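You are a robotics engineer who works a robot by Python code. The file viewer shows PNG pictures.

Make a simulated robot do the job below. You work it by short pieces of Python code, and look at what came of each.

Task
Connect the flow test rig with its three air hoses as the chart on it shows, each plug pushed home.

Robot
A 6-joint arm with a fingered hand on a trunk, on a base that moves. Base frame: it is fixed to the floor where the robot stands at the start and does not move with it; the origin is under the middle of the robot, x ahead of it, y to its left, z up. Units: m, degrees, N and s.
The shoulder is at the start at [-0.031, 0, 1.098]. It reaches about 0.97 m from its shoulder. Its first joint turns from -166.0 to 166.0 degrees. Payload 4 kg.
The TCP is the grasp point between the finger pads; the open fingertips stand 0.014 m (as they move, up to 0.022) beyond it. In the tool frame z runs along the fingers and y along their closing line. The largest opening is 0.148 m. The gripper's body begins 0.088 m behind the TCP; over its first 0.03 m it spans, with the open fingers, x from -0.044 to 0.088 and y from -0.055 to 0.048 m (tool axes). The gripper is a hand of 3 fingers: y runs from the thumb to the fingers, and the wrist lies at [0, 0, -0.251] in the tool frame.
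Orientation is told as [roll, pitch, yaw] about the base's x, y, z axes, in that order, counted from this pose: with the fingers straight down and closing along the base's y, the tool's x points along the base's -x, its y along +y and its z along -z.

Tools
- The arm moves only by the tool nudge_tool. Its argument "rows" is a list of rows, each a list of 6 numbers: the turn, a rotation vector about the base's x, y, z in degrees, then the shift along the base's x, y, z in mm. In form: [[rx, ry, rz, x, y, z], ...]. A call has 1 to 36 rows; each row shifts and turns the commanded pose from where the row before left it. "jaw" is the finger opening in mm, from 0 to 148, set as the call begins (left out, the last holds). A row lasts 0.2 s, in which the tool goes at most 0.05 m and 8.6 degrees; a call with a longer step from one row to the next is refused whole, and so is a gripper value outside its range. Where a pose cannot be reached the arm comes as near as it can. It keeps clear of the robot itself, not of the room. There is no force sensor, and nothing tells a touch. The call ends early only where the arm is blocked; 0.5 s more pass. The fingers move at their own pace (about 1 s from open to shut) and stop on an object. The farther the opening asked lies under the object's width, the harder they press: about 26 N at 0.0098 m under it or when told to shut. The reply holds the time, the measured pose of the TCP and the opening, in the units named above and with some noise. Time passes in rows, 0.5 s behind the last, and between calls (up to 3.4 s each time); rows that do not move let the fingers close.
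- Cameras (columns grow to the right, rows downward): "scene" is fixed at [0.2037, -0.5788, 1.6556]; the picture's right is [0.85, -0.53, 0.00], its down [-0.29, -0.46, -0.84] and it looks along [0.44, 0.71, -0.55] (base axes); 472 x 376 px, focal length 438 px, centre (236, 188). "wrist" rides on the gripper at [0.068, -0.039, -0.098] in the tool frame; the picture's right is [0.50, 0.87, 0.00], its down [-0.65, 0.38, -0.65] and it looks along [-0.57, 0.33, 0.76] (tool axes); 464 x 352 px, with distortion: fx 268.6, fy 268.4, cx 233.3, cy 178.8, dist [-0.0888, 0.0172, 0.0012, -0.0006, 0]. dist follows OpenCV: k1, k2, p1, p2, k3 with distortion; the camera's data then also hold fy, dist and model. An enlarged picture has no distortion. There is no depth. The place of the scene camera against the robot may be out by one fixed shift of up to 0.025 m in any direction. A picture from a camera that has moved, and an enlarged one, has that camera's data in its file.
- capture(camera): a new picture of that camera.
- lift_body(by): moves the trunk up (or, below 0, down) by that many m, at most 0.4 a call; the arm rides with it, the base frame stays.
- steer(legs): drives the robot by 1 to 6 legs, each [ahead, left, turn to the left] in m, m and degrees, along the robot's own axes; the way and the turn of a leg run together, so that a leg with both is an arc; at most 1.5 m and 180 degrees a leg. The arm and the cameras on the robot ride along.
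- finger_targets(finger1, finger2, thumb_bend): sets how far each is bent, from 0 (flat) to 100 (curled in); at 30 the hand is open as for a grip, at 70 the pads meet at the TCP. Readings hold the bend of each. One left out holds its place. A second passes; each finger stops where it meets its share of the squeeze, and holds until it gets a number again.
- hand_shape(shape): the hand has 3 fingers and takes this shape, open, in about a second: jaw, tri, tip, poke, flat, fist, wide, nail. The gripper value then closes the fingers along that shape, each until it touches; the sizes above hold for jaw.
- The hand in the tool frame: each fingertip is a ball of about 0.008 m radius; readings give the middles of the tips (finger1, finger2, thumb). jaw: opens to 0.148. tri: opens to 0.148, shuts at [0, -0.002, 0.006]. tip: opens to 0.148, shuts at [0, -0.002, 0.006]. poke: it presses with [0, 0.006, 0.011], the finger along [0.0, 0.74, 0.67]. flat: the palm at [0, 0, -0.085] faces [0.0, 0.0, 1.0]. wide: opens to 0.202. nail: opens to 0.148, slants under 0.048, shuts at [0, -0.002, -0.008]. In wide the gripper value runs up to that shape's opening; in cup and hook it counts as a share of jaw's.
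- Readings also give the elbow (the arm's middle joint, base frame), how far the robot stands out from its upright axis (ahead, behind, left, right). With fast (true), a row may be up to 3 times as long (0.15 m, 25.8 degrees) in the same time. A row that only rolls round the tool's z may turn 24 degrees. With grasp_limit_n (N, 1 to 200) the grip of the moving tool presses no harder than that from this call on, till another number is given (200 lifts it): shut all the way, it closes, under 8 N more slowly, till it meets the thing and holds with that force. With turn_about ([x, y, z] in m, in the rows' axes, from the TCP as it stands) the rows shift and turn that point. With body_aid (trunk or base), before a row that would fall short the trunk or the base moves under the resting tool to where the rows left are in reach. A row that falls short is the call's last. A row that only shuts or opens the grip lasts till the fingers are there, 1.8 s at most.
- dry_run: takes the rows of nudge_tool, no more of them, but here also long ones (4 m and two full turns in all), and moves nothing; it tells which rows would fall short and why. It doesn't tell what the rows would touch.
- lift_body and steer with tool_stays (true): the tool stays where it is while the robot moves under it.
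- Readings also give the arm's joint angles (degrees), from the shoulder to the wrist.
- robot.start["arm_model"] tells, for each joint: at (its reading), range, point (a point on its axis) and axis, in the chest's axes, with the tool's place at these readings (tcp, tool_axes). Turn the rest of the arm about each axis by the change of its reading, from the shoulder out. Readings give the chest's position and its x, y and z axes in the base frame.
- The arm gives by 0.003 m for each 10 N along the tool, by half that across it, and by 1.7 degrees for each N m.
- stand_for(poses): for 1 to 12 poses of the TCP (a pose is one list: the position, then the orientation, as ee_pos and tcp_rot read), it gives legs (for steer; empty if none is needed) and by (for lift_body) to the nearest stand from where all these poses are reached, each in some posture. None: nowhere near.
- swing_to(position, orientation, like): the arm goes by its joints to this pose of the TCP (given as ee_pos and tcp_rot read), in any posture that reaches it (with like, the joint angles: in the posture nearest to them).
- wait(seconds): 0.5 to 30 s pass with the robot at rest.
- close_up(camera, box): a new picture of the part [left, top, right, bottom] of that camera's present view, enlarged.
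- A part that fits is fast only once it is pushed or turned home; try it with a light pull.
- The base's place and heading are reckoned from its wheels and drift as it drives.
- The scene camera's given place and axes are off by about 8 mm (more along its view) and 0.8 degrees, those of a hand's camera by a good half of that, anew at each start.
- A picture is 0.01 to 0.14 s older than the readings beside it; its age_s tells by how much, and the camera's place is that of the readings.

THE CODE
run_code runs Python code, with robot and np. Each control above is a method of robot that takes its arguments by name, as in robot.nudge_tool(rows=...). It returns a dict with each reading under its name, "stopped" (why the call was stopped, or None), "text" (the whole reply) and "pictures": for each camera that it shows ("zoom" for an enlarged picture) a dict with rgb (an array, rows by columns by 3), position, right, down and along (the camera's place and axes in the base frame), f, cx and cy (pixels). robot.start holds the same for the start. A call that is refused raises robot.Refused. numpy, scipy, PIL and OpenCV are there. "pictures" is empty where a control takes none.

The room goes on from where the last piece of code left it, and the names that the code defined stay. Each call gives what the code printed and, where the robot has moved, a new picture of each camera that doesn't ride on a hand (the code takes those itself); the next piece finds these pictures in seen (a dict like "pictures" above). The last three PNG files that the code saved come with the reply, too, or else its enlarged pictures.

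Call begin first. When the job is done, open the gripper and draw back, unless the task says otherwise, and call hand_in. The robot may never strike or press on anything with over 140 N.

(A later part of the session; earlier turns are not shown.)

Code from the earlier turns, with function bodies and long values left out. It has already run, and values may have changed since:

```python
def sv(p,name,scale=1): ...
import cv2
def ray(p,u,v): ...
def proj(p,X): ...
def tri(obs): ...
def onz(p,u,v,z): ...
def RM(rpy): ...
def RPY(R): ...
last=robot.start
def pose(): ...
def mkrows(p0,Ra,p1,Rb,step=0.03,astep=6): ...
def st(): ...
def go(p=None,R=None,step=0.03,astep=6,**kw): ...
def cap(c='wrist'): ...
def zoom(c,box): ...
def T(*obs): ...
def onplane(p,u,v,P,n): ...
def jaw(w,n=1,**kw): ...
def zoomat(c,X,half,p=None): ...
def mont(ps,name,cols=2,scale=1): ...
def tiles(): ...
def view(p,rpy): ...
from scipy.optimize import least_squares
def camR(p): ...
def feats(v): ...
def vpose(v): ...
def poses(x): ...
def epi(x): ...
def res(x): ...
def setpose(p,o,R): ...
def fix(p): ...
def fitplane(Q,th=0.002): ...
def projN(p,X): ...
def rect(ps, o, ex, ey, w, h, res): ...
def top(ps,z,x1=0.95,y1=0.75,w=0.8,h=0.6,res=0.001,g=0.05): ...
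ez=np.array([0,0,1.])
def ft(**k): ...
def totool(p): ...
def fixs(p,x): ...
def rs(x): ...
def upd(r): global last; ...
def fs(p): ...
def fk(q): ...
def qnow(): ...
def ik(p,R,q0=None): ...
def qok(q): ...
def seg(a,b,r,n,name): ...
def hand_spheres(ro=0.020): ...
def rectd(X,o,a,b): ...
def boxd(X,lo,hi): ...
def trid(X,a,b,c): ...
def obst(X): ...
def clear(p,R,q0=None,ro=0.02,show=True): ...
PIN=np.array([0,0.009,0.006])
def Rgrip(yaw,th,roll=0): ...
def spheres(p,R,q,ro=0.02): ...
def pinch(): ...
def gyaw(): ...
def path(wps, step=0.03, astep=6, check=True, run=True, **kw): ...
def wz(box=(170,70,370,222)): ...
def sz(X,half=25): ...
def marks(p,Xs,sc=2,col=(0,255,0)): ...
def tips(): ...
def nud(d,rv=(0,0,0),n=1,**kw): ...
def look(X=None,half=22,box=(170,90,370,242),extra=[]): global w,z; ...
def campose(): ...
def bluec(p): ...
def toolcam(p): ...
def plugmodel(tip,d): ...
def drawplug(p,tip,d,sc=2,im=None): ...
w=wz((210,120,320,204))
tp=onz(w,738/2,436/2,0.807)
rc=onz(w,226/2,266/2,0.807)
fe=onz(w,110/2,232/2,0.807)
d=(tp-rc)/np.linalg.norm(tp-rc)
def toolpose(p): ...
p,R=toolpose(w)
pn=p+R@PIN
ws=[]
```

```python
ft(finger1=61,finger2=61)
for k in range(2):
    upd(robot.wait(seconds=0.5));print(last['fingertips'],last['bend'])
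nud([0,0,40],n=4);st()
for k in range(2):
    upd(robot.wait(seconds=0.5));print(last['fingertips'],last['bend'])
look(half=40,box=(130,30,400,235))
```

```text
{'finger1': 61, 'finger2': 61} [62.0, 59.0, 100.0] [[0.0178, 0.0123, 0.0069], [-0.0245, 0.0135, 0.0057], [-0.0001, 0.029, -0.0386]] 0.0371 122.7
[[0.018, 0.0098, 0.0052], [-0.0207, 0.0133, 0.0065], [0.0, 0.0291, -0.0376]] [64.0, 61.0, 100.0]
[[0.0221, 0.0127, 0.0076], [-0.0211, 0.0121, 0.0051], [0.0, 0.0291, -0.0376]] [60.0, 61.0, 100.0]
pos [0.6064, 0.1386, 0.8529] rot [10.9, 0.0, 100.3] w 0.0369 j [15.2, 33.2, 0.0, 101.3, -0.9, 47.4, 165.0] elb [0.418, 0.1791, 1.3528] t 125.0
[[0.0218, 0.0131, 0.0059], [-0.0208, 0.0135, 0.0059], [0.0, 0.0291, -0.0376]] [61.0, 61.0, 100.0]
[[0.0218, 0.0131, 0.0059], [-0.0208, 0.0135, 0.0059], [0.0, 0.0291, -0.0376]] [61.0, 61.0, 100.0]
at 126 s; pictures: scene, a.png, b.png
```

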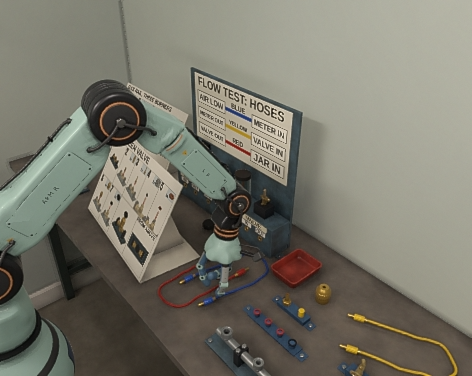

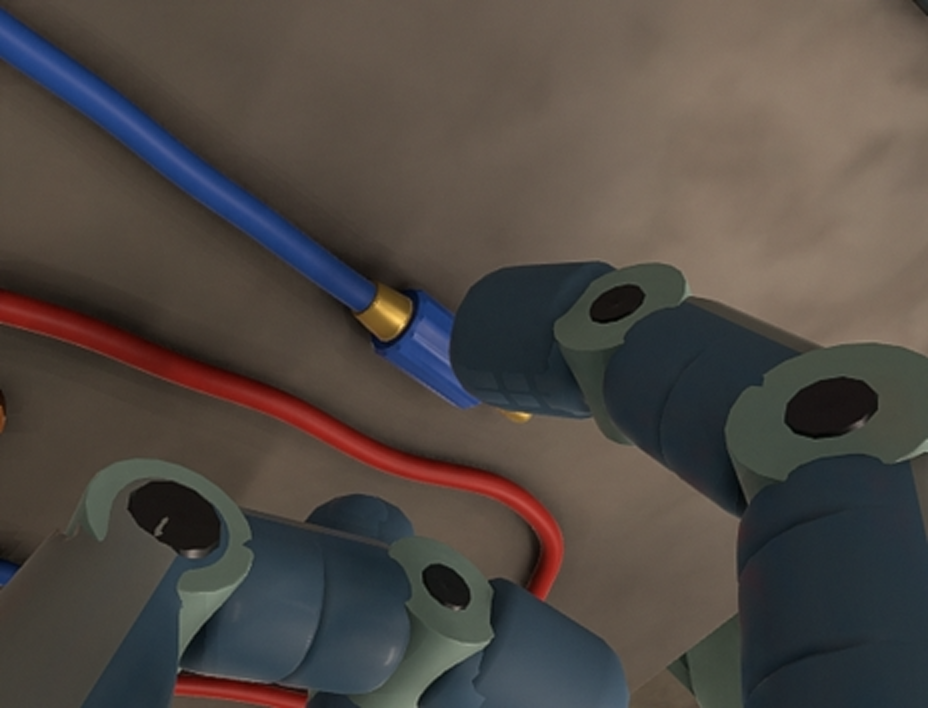

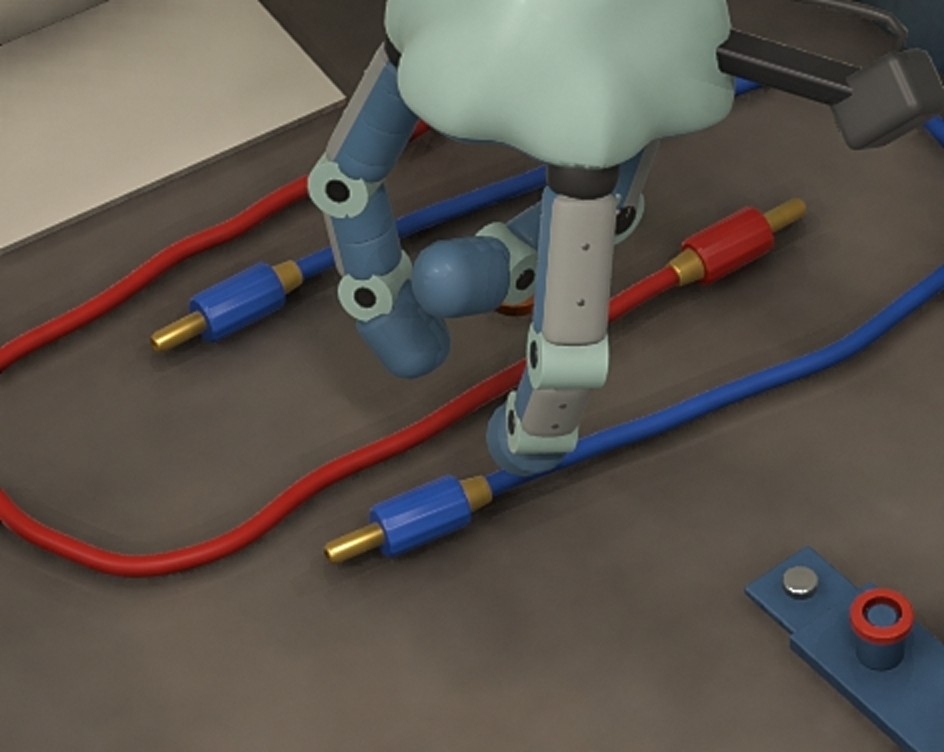

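```python
nud([0,0,30],n=2)
def lat():
    a,b,c=np.array(last['fingertips'])*1000
    return 'f1 r%.1f l%.1f z%.1f | f2 r%.1f l%.1f z%.1f | th r%.1f l%.1f z%.1f'%(.866*a[0]+.5*a[1],.5*a[0]-.866*a[1],a[2],-.866*b[0]+.5*b[1],.5*b[0]+.866*b[1],b[2],-c[1],c[0],c[2])
def watch(n=4):
    for k in range(n):
        upd(robot.wait(seconds=0.5));print('  ',last['time'],lat(),last['bend'])
for b in [68,71,76]:
    ft(finger1=b,finger2=b);watch()
look(half=22)
ft(finger1=61,finger2=61)
```

```text
{'finger1': 68, 'finger2': 68} [68.0, 68.0, 100.0] [[0.0099, 0.0057, 0.0067], [-0.0101, 0.0063, 0.0055], [0.0004, 0.0281, -0.0403]] 0.0363 128.1
   128.6 f1 r11.4 l0.0 z6.7 | f2 r11.9 l0.4 z5.5 | th r-28.1 l0.4 z-40.3 [68.0, 68.0, 100.0]
   129.1 f1 r11.4 l0.0 z6.7 | f2 r11.9 l0.4 z5.5 | th r-28.1 l0.4 z-40.3 [68.0, 68.0, 100.0]
   129.6 f1 r11.4 l0.0 z6.7 | f2 r11.9 l0.4 z5.5 | th r-28.1 l0.4 z-40.3 [68.0, 68.0, 100.0]
   130.1 f1 r11.4 l0.0 z6.7 | f2 r11.9 l0.4 z5.5 | th r-28.1 l0.4 z-40.3 [68.0, 68.0, 100.0]
{'finger1': 71, 'finger2': 71} [70.0, 70.0, 100.0] [[0.0066, 0.0043, 0.0051], [-0.0075, 0.0021, 0.0048], [-0.0008, 0.028, -0.0405]] 0.0374 131.2
   131.7 f1 r7.9 l-0.4 z5.1 | f2 r7.5 l-1.9 z4.8 | th r-28.0 l-0.3 z-38.9 [70.0, 70.0, 100.0]
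   132.2 f1 r7.9 l-0.4 z5.1 | f2 r7.5 l-1.9 z4.8 | th r-28.0 l-0.3 z-41.2 [70.0, 70.0, 100.0]
   132.7 f1 r7.9 l-0.4 z5.1 | f2 r7.5 l-1.9 z4.8 | th r-28.6 l0.3 z-38.8 [70.0, 70.0, 100.0]
   133.2 f1 r7.9 l-0.4 z5.1 | f2 r7.5 l-1.9 z4.8 | th r-28.0 l-0.1 z-41.2 [70.0, 70.0, 100.0]
{'finger1': 76, 'finger2': 76} [72.0, 72.0, 100.0] [[0.0065, 0.0003, 0.0024], [-0.006, -0.0007, 0.0017], [-0.0001, 0.028, -0.0412]] 0.0366 134.2
   134.7 f1 r5.8 l3.0 z2.4 | f2 r4.8 l-3.6 z1.7 | th r-27.8 l-0.4 z-38.6 [72.0, 72.0, 100.0]
   135.2 f1 r5.8 l3.0 z2.4 | f2 r4.8 l-3.6 z1.7 | th r-28.7 l-0.3 z-40.5 [72.0, 72.0, 100.0]
   135.7 f1 r5.8 l3.0 z2.4 | f2 r4.8 l-3.6 z1.7 | th r-28.3 l0.0 z-38.4 [72.0, 72.0, 100.0]
   136.2 f1 r5.8 l3.0 z2.4 | f2 r4.8 l-3.6 z1.7 | th r-28.0 l-0.5 z-41.3 [72.0, 72.0, 100.0]
{'finger1': 61, 'finger2': 61} [61.0, 61.0, 100.0] [[0.0213, 0.0122, 0.006], [-0.0208, 0.0115, 0.0056], [-0.0005, 0.028, -0.0413]] 0.0385 137.3
at 137 s; pictures: scene, a.png, b.png
```

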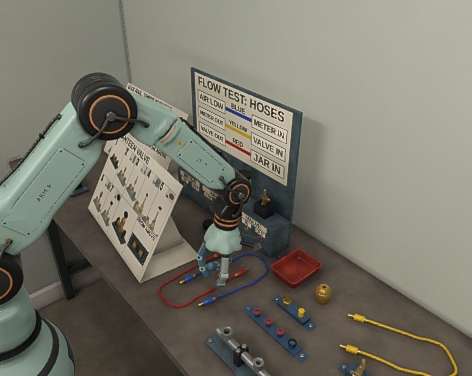

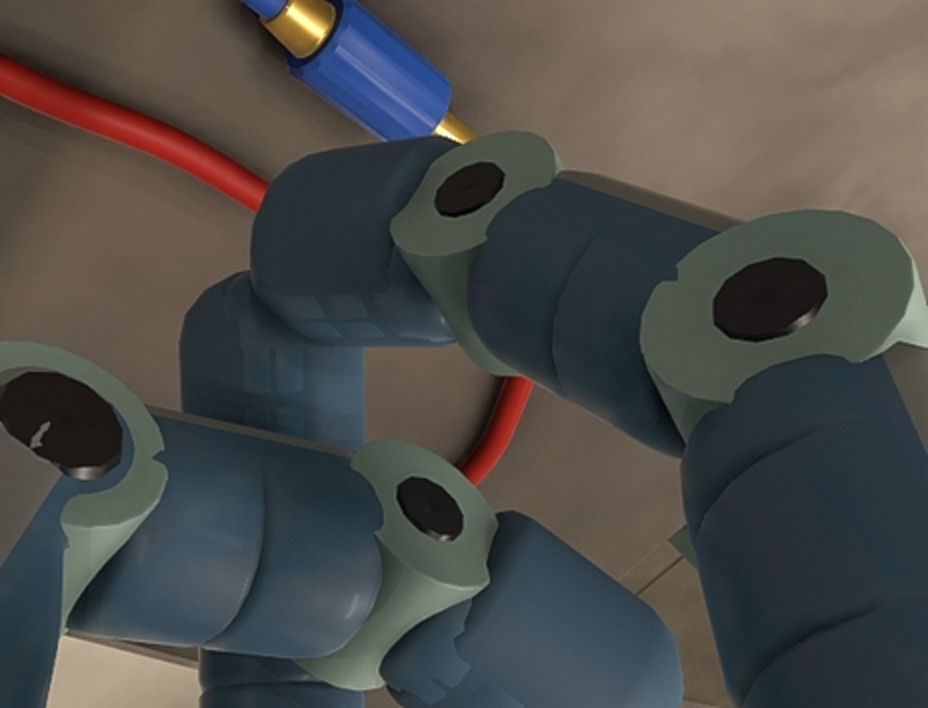

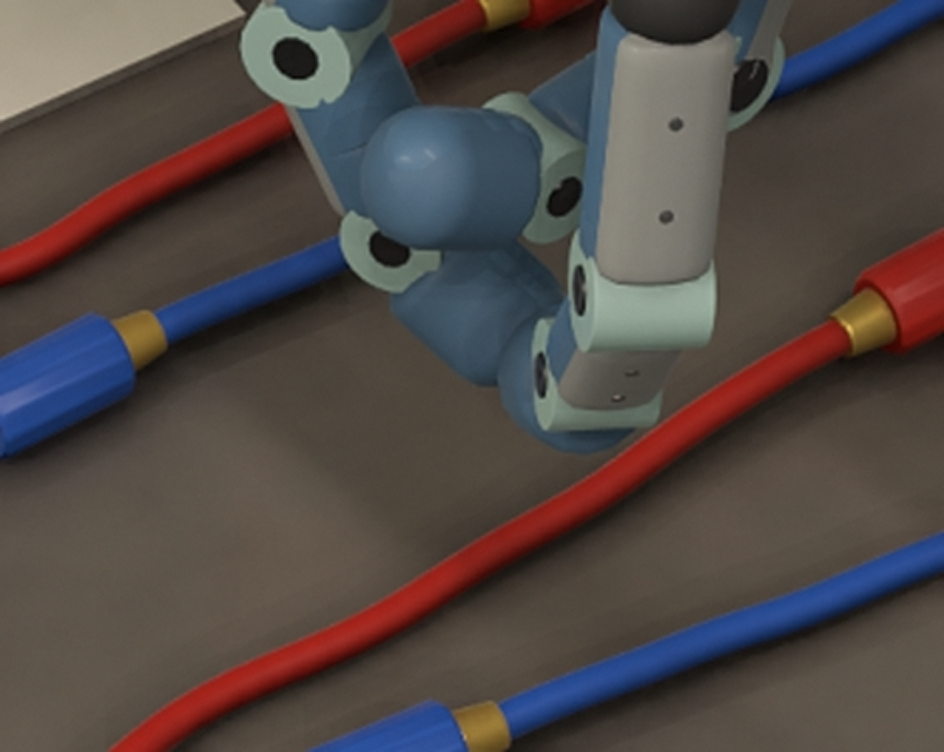

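```python
def topat(X,half=0.06,zz=0.807,ps=None,res=None):
    if ps is None:
        f=fix(cap());u,v=proj(f,X);dist=np.linalg.norm(X-f['position']);h=min(170,max(35,half*268/dist));hw=h*464/352
        u=min(max(u,hw),464-hw);v=min(max(v,h),352-h)
        ps=[f,wz((u-hw,v-h,u+hw,v+h))]
    x1=round(X[0]+half,2);y1=round(X[1]+half,2);res=res or 2*half/800
    global TOP;TOP=(x1,y1,res,zz,ps)
    return top(ps,zz,x1=x1,y1=y1,w=2*half,h=2*half,res=res,g=0.01 if half<0.07 else 0.05)
def tp2(u,v): x1,y1,res,zz,_=TOP;return np.array([x1-v*res,y1-u*res,zz])
sv({'rgb':topat(np.array([0.585,0.137,0.807]))},'a.png');print(TOP[:4])
```

```text
(np.float64(0.64), np.float64(0.2), 0.00015, 0.807)
at 137 s; pictures: a.png
```

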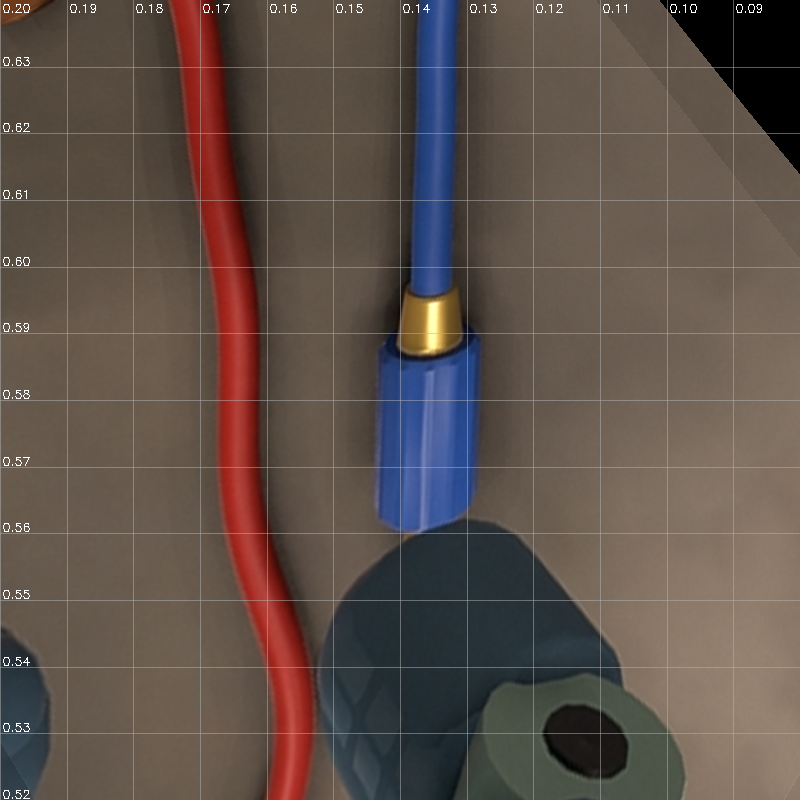

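```python
def campinch():
    p,R=toolpose(fix(cap()));return p+R@PIN
def settle(X,tol=0.0006,n=2):
    for k in range(n):
        e=np.array(X)-(campinch()+pinch())/2
        if np.abs(e).max()<tol:break
        nud(e*1000)
    print('at',campinch(),pinch())
ft(finger1=62,finger2=62)
X=np.array([0.581,0.1359,0.8105])
path([(X+[0,0,0.03],Rgrip(-176,11)),(X+[0,0,0.003],Rgrip(-176,11))],step=0.012)
settle(X)
ws=[wz((190,100,340,214))]
for b in [64,65,66]:
    ft(finger1=b,finger2=b);watch(2);ws.append(wz((190,100,340,214)))
mont(ws,'a.png');z=sz(pinch(),22);sv(z,'b.png',2);print(campinch())
```

```text
{'finger1': 62, 'finger2': 62} [62.0, 62.0, 99.0] [[0.0203, 0.0107, 0.0056], [-0.0202, 0.0111, 0.0069], [-0.0003, 0.0281, -0.0389]] 0.0363 138.1
rows 7 q end [ 16.  36. 104.   1.  42. 169.]  {'table': (6, 'tip')}
pinch [0.5807 0.1354 0.8135] yaw -176.1 j [16.1, 36.0, 0.0, 103.9, 0.6, 42.5, 169.2] t 139.9
at [0.5813 0.1354 0.8096] [0.5803 0.1367 0.8116]
{'finger1': 64, 'finger2': 64} [64.0, 64.0, 100.0] [[0.0173, 0.0091, 0.0062], [-0.0165, 0.0098, 0.0057], [-0.0002, 0.0279, -0.0378]] 0.0359 141.8
   142.3 f1 r19.5 l0.8 z6.2 | f2 r19.2 l0.2 z5.7 | th r-28.9 l-0.1 z-39.3 [64.0, 64.0, 99.0]
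   142.8 f1 r19.5 l0.8 z6.2 | f2 r19.2 l0.2 z5.7 | th r-28.9 l-0.1 z-39.3 [64.0, 64.0, 100.0]
{'finger1': 65, 'finger2': 65} [65.0, 65.0, 99.0] [[0.0148, 0.0083, 0.0067], [-0.0145, 0.0088, 0.0063], [-0.0001, 0.0289, -0.0393]] 0.0356 143.8
   144.3 f1 r17.0 l0.2 z6.7 | f2 r17.0 l0.4 z6.3 | th r-28.9 l-0.1 z-39.3 [65.0, 65.0, 100.0]
   144.8 f1 r17.0 l0.2 z6.7 | f2 r17.0 l0.4 z6.3 | th r-29.1 l0.2 z-37.8 [65.0, 65.0, 100.0]
{'finger1': 66, 'finger2': 66} [66.0, 66.0, 100.0] [[0.0137, 0.0075, 0.0056], [-0.0132, 0.0076, 0.0066], [0.0003, 0.028, -0.0391]] 0.0361 146.0
   146.5 f1 r16.1 l-0.2 z6.8 | f2 r14.9 l0.0 z4.8 | th r-28.0 l0.3 z-39.1 [66.0, 67.0, 100.0]
   147.0 f1 r16.0 l0.0 z5.6 | f2 r15.6 l0.0 z3.9 | th r-28.0 l0.3 z-39.1 [66.0, 67.0, 100.0]
[0.5808 0.1356 0.8104]
at 147 s; pictures: scene, a.png, b.png
```

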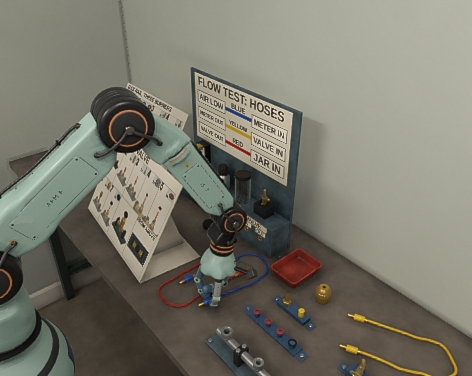

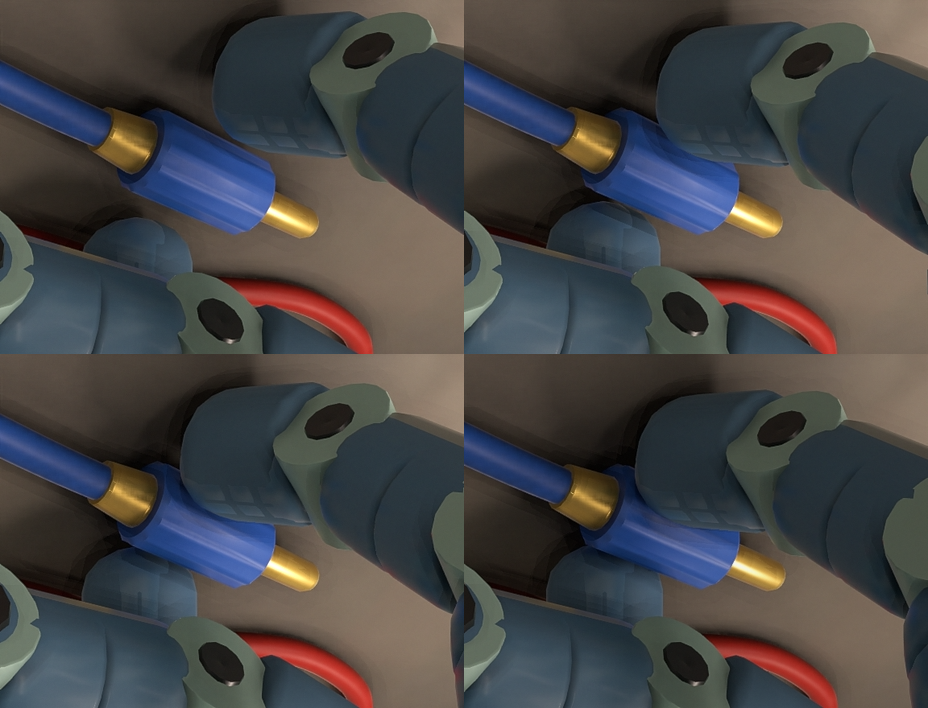

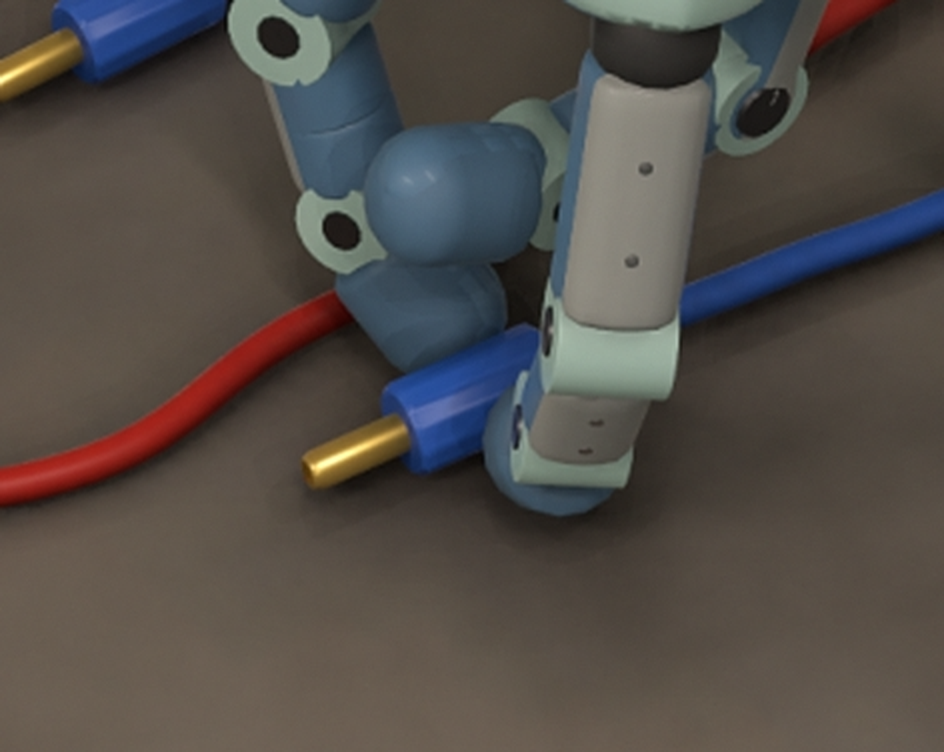

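```python
ws=[]
for b in [67,68]:
    ft(finger1=b,finger2=b);watch(2);ws.append(wz((190,100,340,214)))
    ws.append(sz(pinch(),16))
mont(ws,'a.png');print(campinch())
```

```text
{'finger1': 67, 'finger2': 67} [66.0, 67.0, 100.0] [[0.0134, 0.0067, 0.0067], [-0.0114, 0.0053, 0.007], [0.0008, 0.0282, -0.0375]] 0.0371 148.1
   148.6 f1 r15.0 l0.9 z6.7 | f2 r12.5 l-1.1 z7.0 | th r-28.3 l0.8 z-38.6 [66.0, 67.0, 100.0]
   149.1 f1 r15.0 l0.9 z6.7 | f2 r12.5 l-1.1 z7.0 | th r-28.3 l0.8 z-38.6 [66.0, 67.0, 100.0]
{'finger1': 68, 'finger2': 68} [67.0, 66.0, 100.0] [[0.0111, 0.0069, 0.0058], [-0.0135, 0.0072, 0.0064], [-0.0003, 0.0277, -0.0376]] 0.0358 149.9
   150.4 f1 r13.1 l-0.4 z5.8 | f2 r15.3 l-0.5 z6.4 | th r-28.7 l0.8 z-38.3 [67.0, 66.0, 100.0]
   150.9 f1 r13.1 l-0.4 z5.8 | f2 r15.3 l-0.5 z6.4 | th r-27.9 l0.3 z-38.5 [67.0, 66.0, 100.0]
[0.5801 0.1363 0.8129]
at 151 s; pictures: scene, a.png
```

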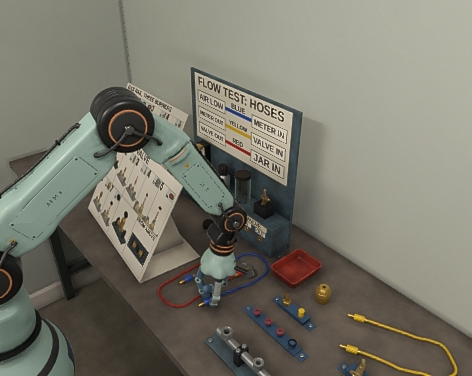

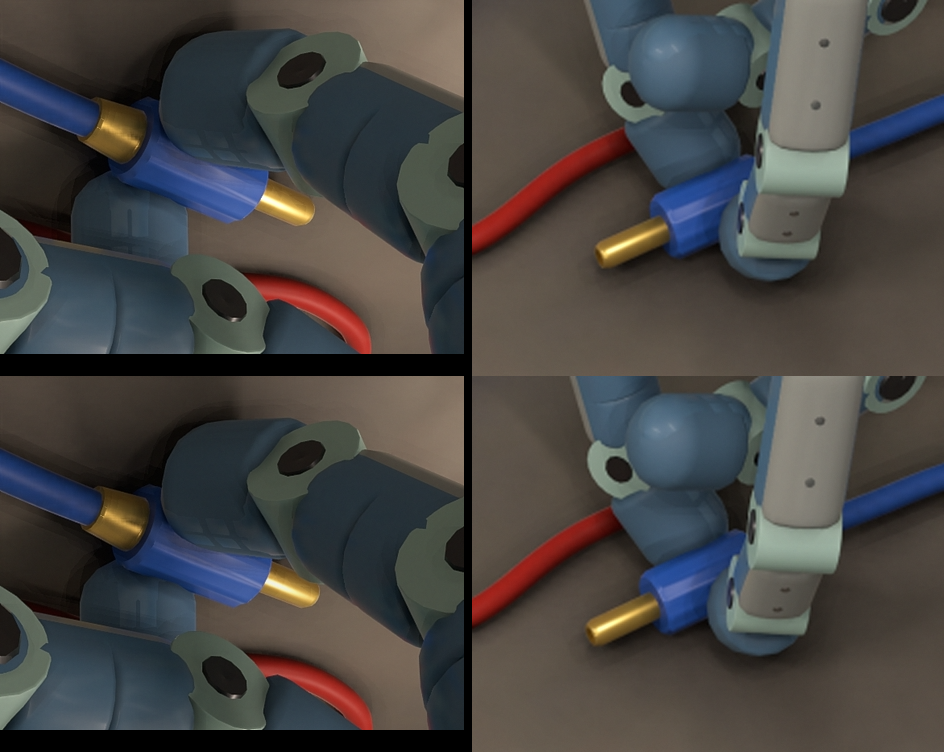

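```python
ws=[]
for dz in [6,16]:
    nud([0,0,dz],n=3);watch(2);ws+=[wz((190,100,340,214)),sz(pinch(),16)]
mont(ws,'a.png');print(campinch())
```

```text
152.3 f1 r13.1 l-0.4 z5.8 | f2 r15.4 l0.0 z6.0 | th r-29.4 l-0.1 z-38.0 [67.0, 66.0, 100.0]
   152.8 f1 r13.1 l-0.4 z5.8 | f2 r15.4 l0.0 z6.0 | th r-29.4 l-0.1 z-38.0 [67.0, 66.0, 100.0]
   154.2 f1 r13.1 l-0.4 z5.8 | f2 r14.9 l0.5 z6.9 | th r-28.5 l0.1 z-38.7 [67.0, 66.0, 100.0]
   154.7 f1 r13.1 l-0.4 z5.8 | f2 r14.9 l0.5 z6.9 | th r-29.0 l-0.9 z-38.4 [67.0, 66.0, 100.0]
[0.5815 0.1347 0.8323]
at 155 s; pictures: scene, a.png
```

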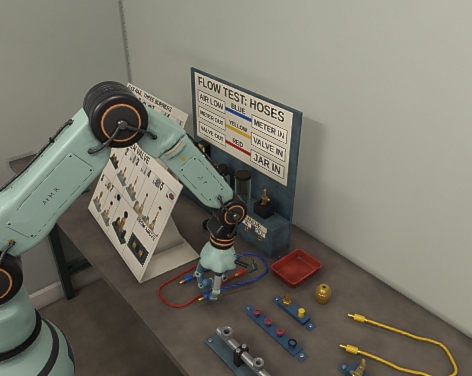

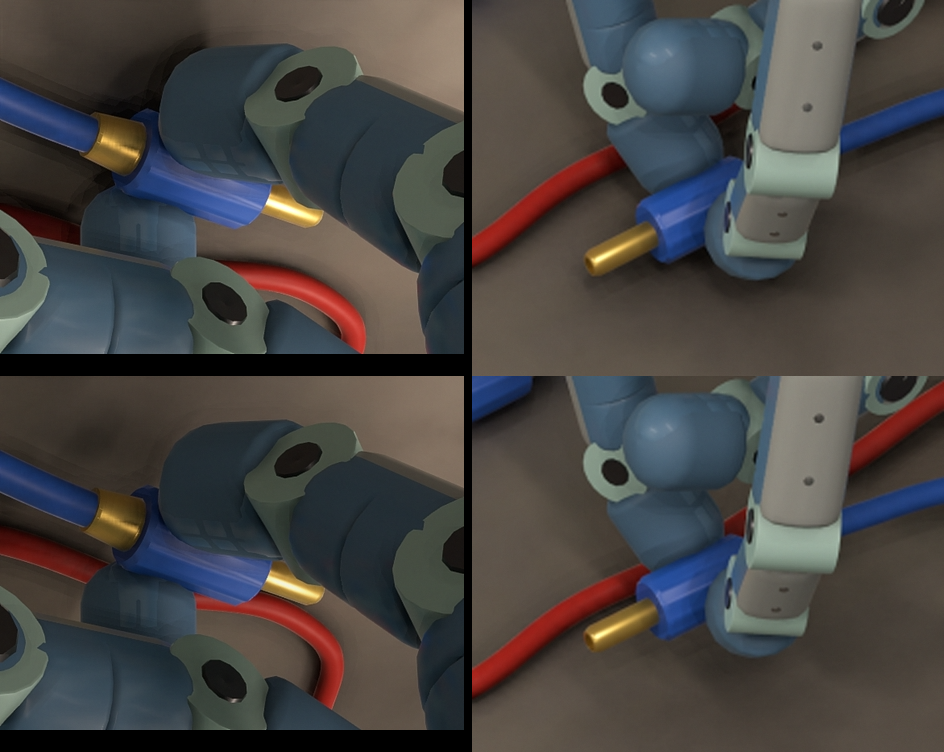

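```python
def big(box=(140,160,330,330)): return fs(zoom('scene',box))
path([(pinch()+[0.015,0,0.09],pose()[1])],step=0.012)
watch(1)
mont([big(),wz((190,100,340,214)),cap()],'a.png')
```

```text
rows 8 q end [ 16.  26. 100.   0.  57. 169.]  {'table': (37, 'tip')}
pinch [0.5951 0.1358 0.9224] yaw -176.1 j [16.2, 25.7, 0.0, 100.1, 0.5, 56.6, 169.3] t 156.8
   157.3 f1 r13.1 l-0.4 z5.8 | f2 r14.9 l0.5 z6.9 | th r-29.0 l-0.9 z-38.4 [67.0, 66.0, 100.0]
at 157 s; pictures: scene, a.png
```

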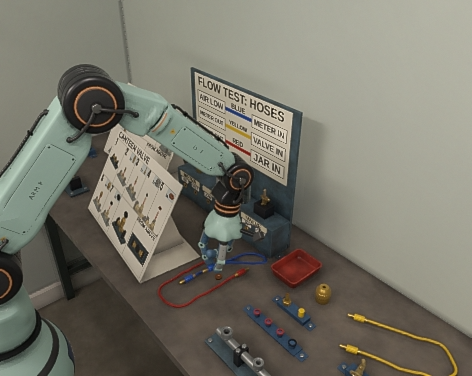

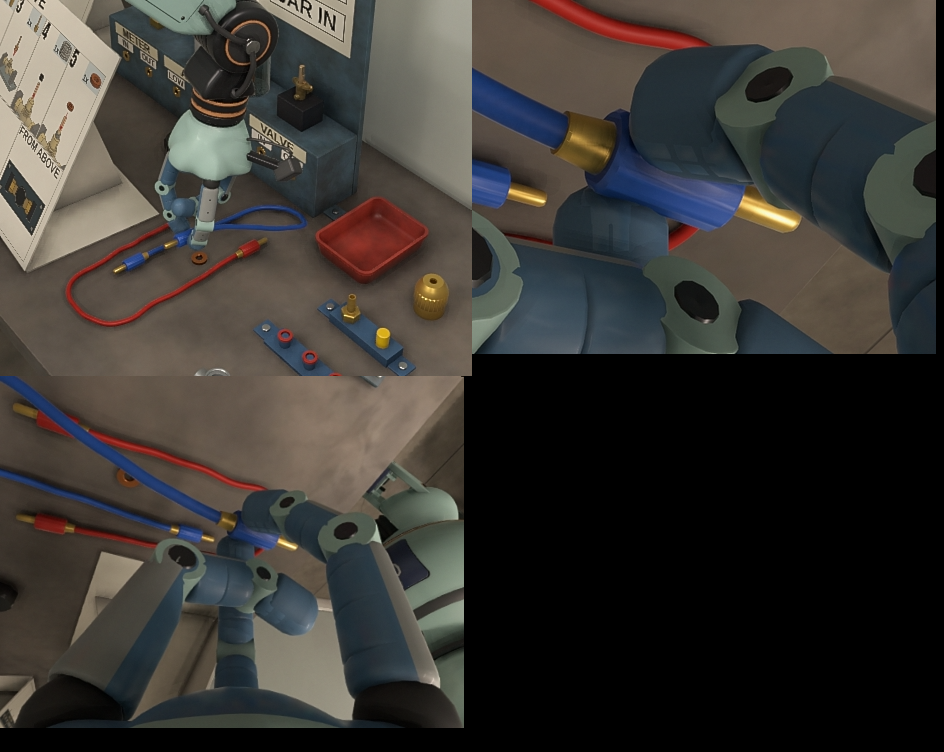

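```python
path([([0.61,0.20,1.0],pose()[1])],step=0.012)
watch(1)
a=[big((130,120,340,330)),cap()]
path([([0.63,0.225,1.08],pose()[1])],step=0.012)
watch(1)
mont(a+[big((130,120,340,330)),cap()],'a.png');sv(wz((190,100,340,214)),'b.png')
```

```text
rows 9 q end [  9.  21.  94.   1.  68. 176.] BAD {}
NOT RUN
   157.8 f1 r13.1 l-0.4 z5.8 | f2 r14.9 l0.5 z6.9 | th r-29.0 l-0.9 z-38.4 [67.0, 66.0, 100.0]
rows 16 q end [  7.  19.  82.   1.  81. 179.] BAD {}
NOT RUN
   158.3 f1 r13.1 l-0.4 z5.8 | f2 r14.9 l0.5 z6.9 | th r-29.0 l-0.9 z-38.4 [67.0, 66.0, 100.0]
at 158 s; pictures: scene, a.png, b.png
```

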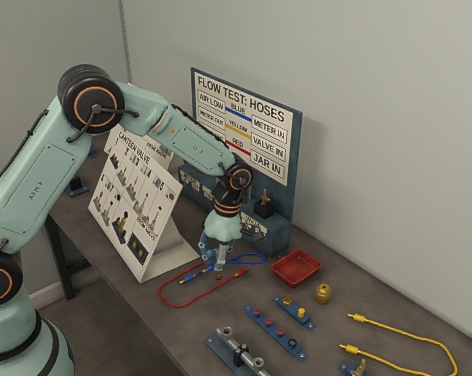

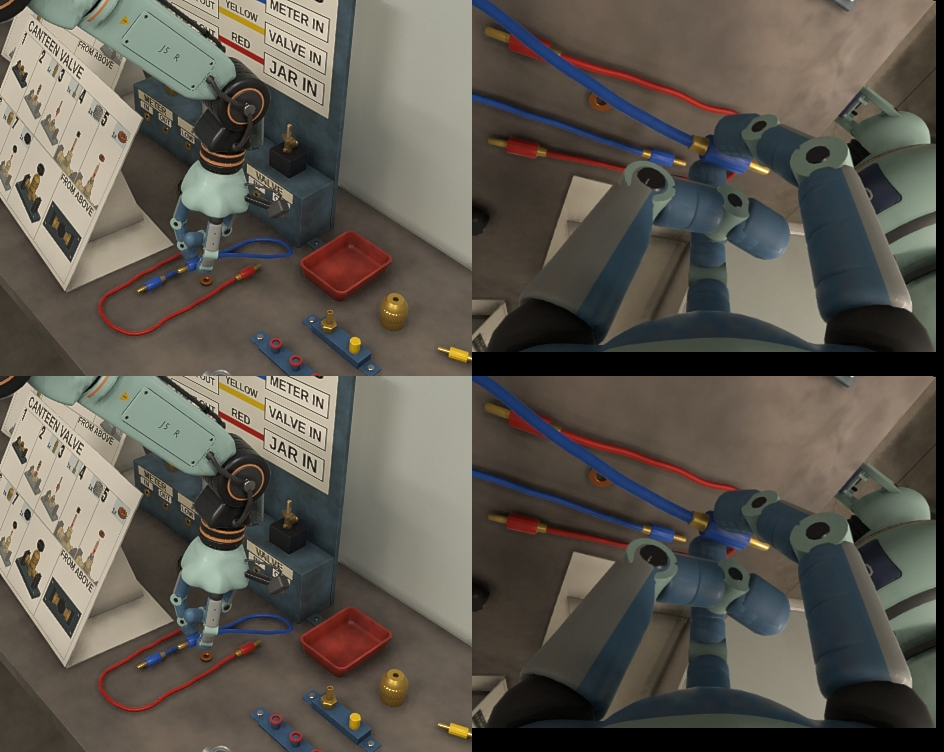

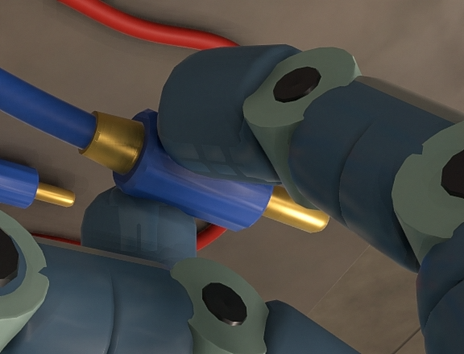

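```python
path([([0.61,0.19,1.0],Rgrip(-167,11))],step=0.012)
watch(1)
a=[big((130,120,340,330)),cap()]
path([([0.63,0.21,1.08],Rgrip(-165,11))],step=0.012)
watch(1)
mont(a+[big((130,120,340,330)),cap()],'a.png');sv(wz((190,100,340,214)),'b.png')
```

```text
rows 9 q end [  9.  20.  94.  -1.  68. 168.]  {}
pinch [0.6106 0.1898 0.9995] yaw -167.4 j [9.3, 20.9, 0.0, 93.2, -1.0, 68.4, 168.4] t 160.5
   161.1 f1 r13.1 l-0.4 z5.8 | f2 r14.9 l0.5 z6.9 | th r-29.0 l-0.9 z-38.4 [67.0, 66.0, 100.0]
rows 8 q end [  7.  19.  82.  -1.  81. 168.]  {}
pinch [0.6295 0.2103 1.0809] yaw -164.7 j [7.1, 18.8, 0.0, 82.2, -1.1, 80.5, 167.5] t 163.1
   163.6 f1 r12.1 l-0.9 z6.2 | f2 r14.9 l0.5 z6.9 | th r-29.0 l-0.9 z-38.4 [68.0, 66.0, 100.0]
at 164 s; pictures: scene, a.png, b.png
```

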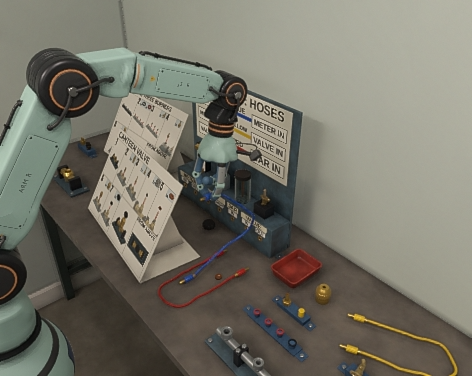

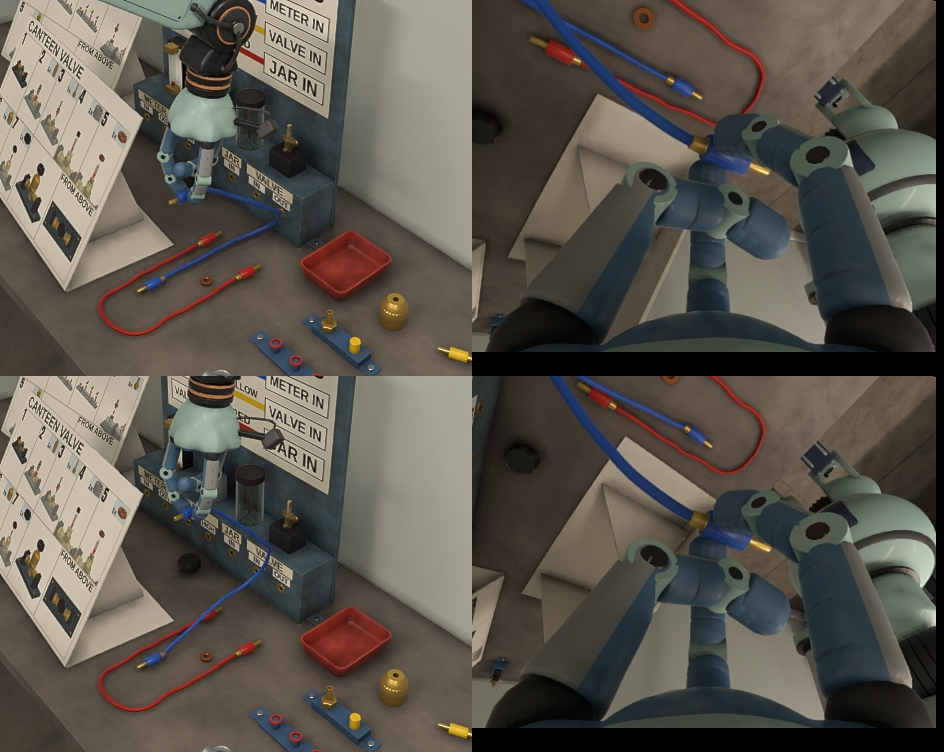

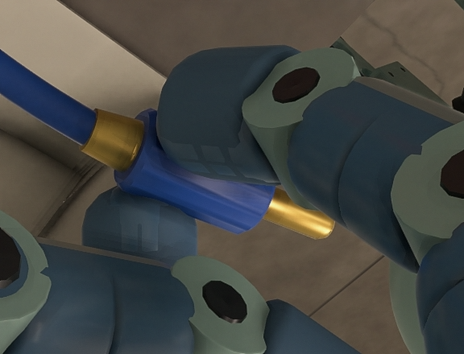

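```python
path([([0.63,0.22,1.15],Rgrip(-165,11))],step=0.012)
watch(1)
a=[big((110,80,360,330))]
path([([0.62,0.22,1.22],Rgrip(-165,11))],step=0.012)
watch(1)
mont(a+[big((110,80,360,330)),cap(),wz((190,100,340,214))],'a.png')
```

```text
rows 6 q end [  6.  17.  73.  -1.  92. 169.]  {}
pinch [0.6296 0.2204 1.1499] yaw -164.9 j [6.0, 17.6, 0.0, 72.6, -1.1, 91.8, 168.8] t 165.2
   165.8 f1 r11.8 l0.1 z5.7 | f2 r12.2 l-0.1 z6.7 | th r-28.4 l-0.1 z-40.6 [68.0, 68.0, 100.0]
rows 6 q end [  6.  16.  63.  -1. 103. 169.]  {}
pinch [0.6194 0.2207 1.2206] yaw -164.9 j [6.2, 16.3, 0.0, 63.1, -1.2, 102.7, 168.5] t 167.5
   168.0 f1 r11.8 l0.1 z5.7 | f2 r12.1 l0.3 z5.8 | th r-27.8 l0.1 z-39.1 [68.0, 68.0, 100.0]
at 168 s; pictures: scene, a.png
```

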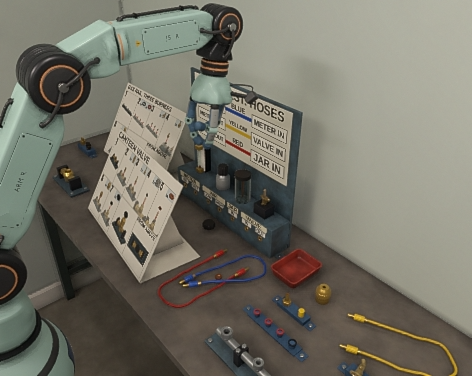

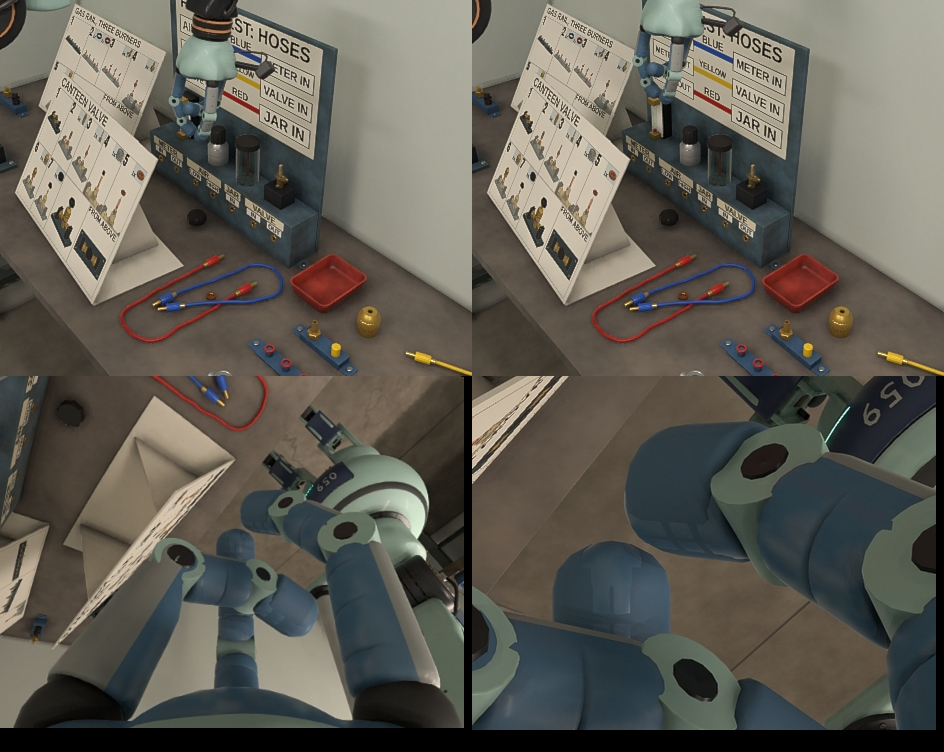

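```python
from scipy.ndimage import map_coordinates,gaussian_filter
def dvec(a,b): 
    return np.array([np.sin(a)*np.cos(b),np.cos(a)*np.cos(b),np.sin(b)])
def silpts(p,tip,d):
    # silhouette points and their outward directions in 3-D
    C=np.array(p['position']);out=[]
    def frame(c):
        v=C-c;v=v-(v@d)*d;D=np.linalg.norm(v);v/=D;return v,np.cross(d,v),D
    def limb(s0,r0,s1,r1,n,tag):
        for t in np.linspace(0,1,n):
            s_=s0+(s1-s0)*t;r=r0+(r1-r0)*t;c=tip-d*s_;v,l,D=frame(c)
            for sg in (1,-1):
                nn=v*(r/D)+sg*l*np.sqrt(1-(r/D)**2);out.append((c+r*nn,nn,tag))
    def rim(s_,r,angs,tag,sgn):
        c=tip-d*s_;v,l,D=frame(c)
        for a in np.radians(angs):
            nn=v*np.cos(a)+l*np.sin(a);out.append((c+r*nn,nn if sgn==0 else d*sgn+0.0*nn+l*np.sin(a)*0.6,tag))
    limb(0.0018,0.003,0.011,0.003,8,'nose');limb(0.018,0.0073,0.038,0.0073,10,'sleeve');limb(0.0415,0.00485,0.047,0.0038,5,'fer')
    back=(C-tip)@d<-0.03
    rim(0.0,0.0023,np.arange(-40,41,20)+(0 if (C-tip)@d<0 else 180),'tip',1)
    rim(0.0168,0.0073,np.arange(-50,51,20),'front',1)
    rim(0.0405,0.005,np.arange(-60,61,20),'fer0',1)
    rim(0.048,0.0034,np.arange(-45,46,22.5),'fer1',1)
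    return np.array([o[0] for o in out]),np.array([o[1] for o in out]),np.array([o[2] for o in out])
def fitplug(p,tip,d,ranges=(10,6,4,3,2),prior=None,ret=False):
    im=np.asarray(p['rgb']).astype(float);im=np.sqrt(im+4);im=np.stack([gaussian_filter(im[...,k],0.8) for k in range(3)],-1)
    tip=np.array(tip,float);d=np.array(d,float)/np.linalg.norm(d)
    a=np.cross(d,[0.1,0.2,1]);a/=np.linalg.norm(a);b=np.cross(d,a);t0,d0=tip.copy(),d.copy()
    def par(x):
        dd=d0+a*x[3]+b*x[4];dd/=np.linalg.norm(dd);return t0+x[:3]+0.03*(dd-d0),dd
    x=np.zeros(5)
    for rg in ranges:
        X,N,tag=silpts(p,*par(x));uv=np.c_[projN(p,X)];n2=np.c_[projN(p,X+1e-4*N)]-uv
        dd=par(x)[1];ax=np.c_[projN(p,X+1e-4*dd)]-uv;ax/=np.linalg.norm(ax,axis=1)[:,None]
        il=np.isin(tag,['nose','sleeve','fer']);n2[il]-=(n2[il]*ax[il]).sum(1)[:,None]*ax[il]
        n2/=np.linalg.norm(n2,axis=1)[:,None]
        ts=np.arange(-rg,rg+.01,0.25);pts=uv[:,None]+ts[None,:,None]*n2[:,None]-0.5
        def samp(q):return np.stack([map_coordinates(im[...,k],[q[...,1],q[...,0]],order=1,mode='nearest') for k in range(3)],-1)
        g=np.linalg.norm(samp(pts+n2[:,None])-samp(pts-n2[:,None]),axis=-1)
        k=(g*(1-0.3*(ts/rg)**2)).argmax(1);gm=g[np.arange(len(k)),k];ok=(gm>0.7)&(k>0)&(k<len(ts)-1)
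        tgt=uv+ts[k][:,None]*n2;wgt=np.minimum(gm/2.5,1)*ok
        def f(x):
            Xs=silpts(p,*par(x))[0];e=((np.c_[projN(p,Xs)]-tgt)*n2).sum(1)*wgt
            return np.r_[e,x[:3]/0.01,x[3:]/0.3] if prior is None else np.r_[e,prior(*par(x))]
        s_=least_squares(f,x,x_scale=[1e-3]*3+[0.03]*2,loss='cauchy',f_scale=max(0.5,rg/4));x=s_.x
    tip,d=par(x);im2=drawplug(p,tip,d)
    for t_,o in zip(tgt,ok):
        if o:cv2.circle(im2,tuple(np.round(t_*2).astype(int).tolist()),2,(255,0,255),-1)
    return tip,d,im2,np.median(np.abs(s_.fun[:len(ok)][ok]))
def inhand(p,tip,d,**k):
    t,dd,im,e=fitplug(toolcam(p),tip,d,**k)
    s_=(t-PIN)@dd;c=t-dd*s_
    print('tip',t*1000,'yaw %.1f th %.1f'%(np.degrees(np.arctan2(dd[0],dd[1])),np.degrees(np.arcsin(dd[2]))),'pinch from tip %.1f'%(s_*1000),'axis-pin',((c-PIN)*1000).round(1),'e %.2f'%e)
    return t,dd,im
def guess(p,uvt,uvf,sc=1):
    # first guess from the tip and the ferrule's end in the picture; plug about on the tool's x=0 plane
    q=toolcam(p);a=onplane(q,uvt[0]/sc,uvt[1]/sc,[0,0,0],np.array([1.,0,0]));b=onplane(q,uvf[0]/sc,uvf[1]/sc,[0,0,0],np.array([1.,0,0]))
    return a,(a-b)/np.linalg.norm(a-b)
g=guess(ws[2],(320,219),(92,131));print(g)
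t,dd,im=inhand(ws[2],*g);sv({'rgb':im},'a.png')
sv(big((150,225,280,325)),'b.png',2)
```

```text
(array([0.    , 0.0389, 0.0143]), array([0.    , 0.9896, 0.1442]))
tip [-1.66   40.0237 17.68  ] yaw 1.2 th 8.5 pinch from tip 32.4 axis-pin [-2.3 -1.   6.9] e 0.23
at 168 s; pictures: a.png, b.png
```

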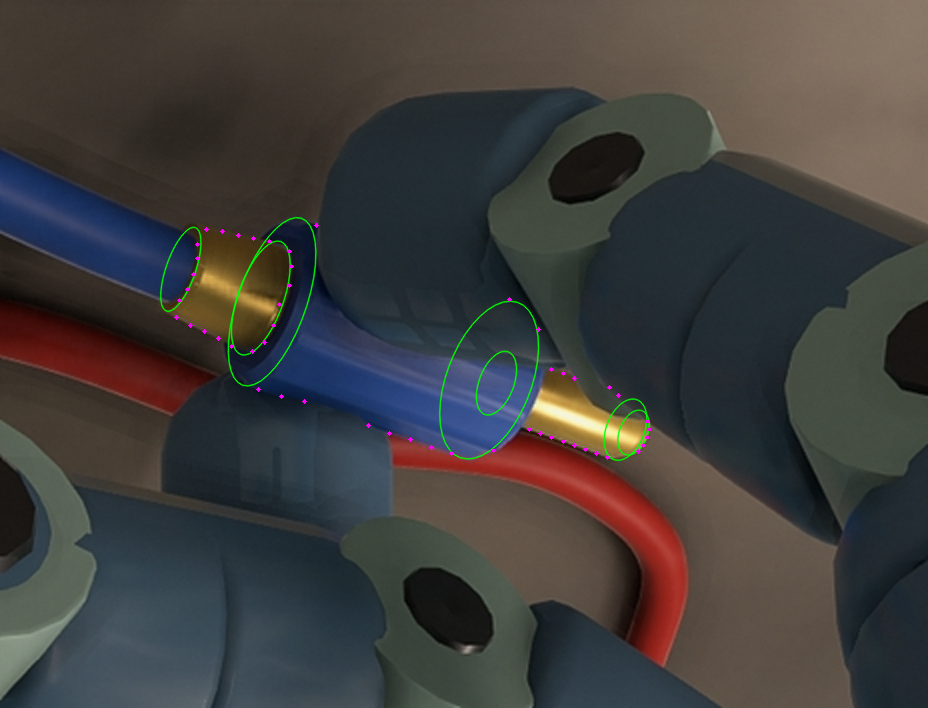

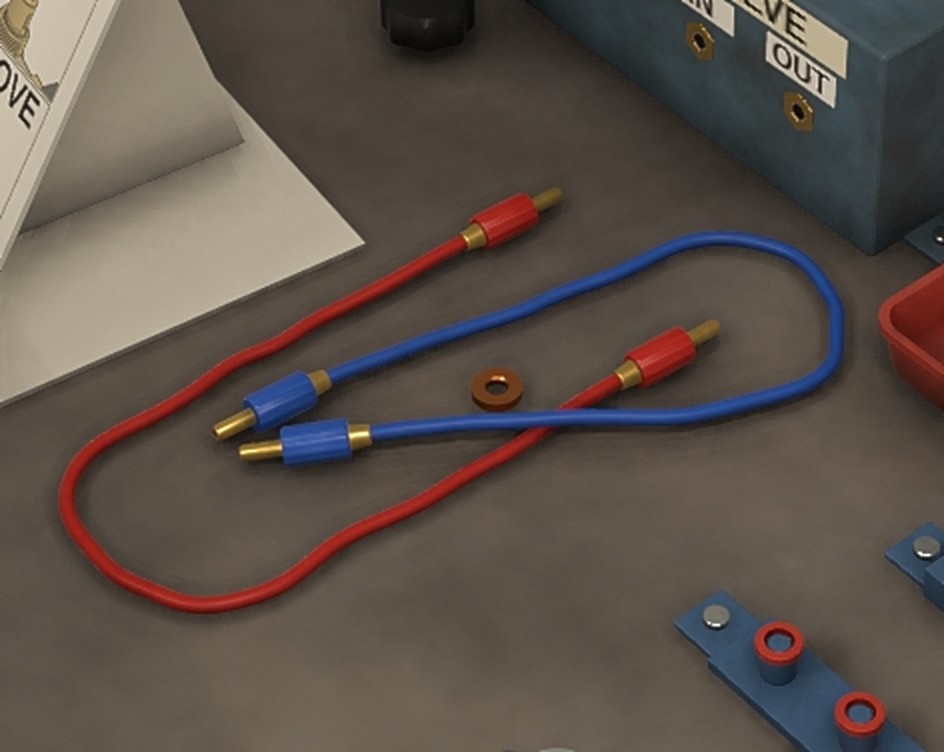

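```python
ft(finger1=40,finger2=40)
path([([0.58,0.18,1.0],Rgrip(-165,11)),([0.57,0.20,0.92],Rgrip(-165,11))])
upd(robot.wait(seconds=0.5))
sv({'rgb':topat(np.array([0.60,0.21,0.807]),0.10)},'a.png');print(TOP[:4])
sv(TOP[4][0],'b.png',2)
```

```text
{'finger1': 40, 'finger2': 40} [46.0, 45.0, 100.0] [[0.0451, 0.0264, 0.0079], [-0.0453, 0.027, 0.007], [0.0001, 0.0278, -0.0391]] 0.0502 169.2
rows 11 q end [  8.  22. 107.  -2.  53. 168.]  {}
pinch [0.5697 0.1984 0.9184] yaw -165.0 j [7.6, 22.3, 0.0, 106.5, -1.9, 53.1, 168.5] t 171.9
(np.float64(0.7), np.float64(0.31), 0.00025, 0.807)
at 172 s; pictures: scene, a.png, b.png
```

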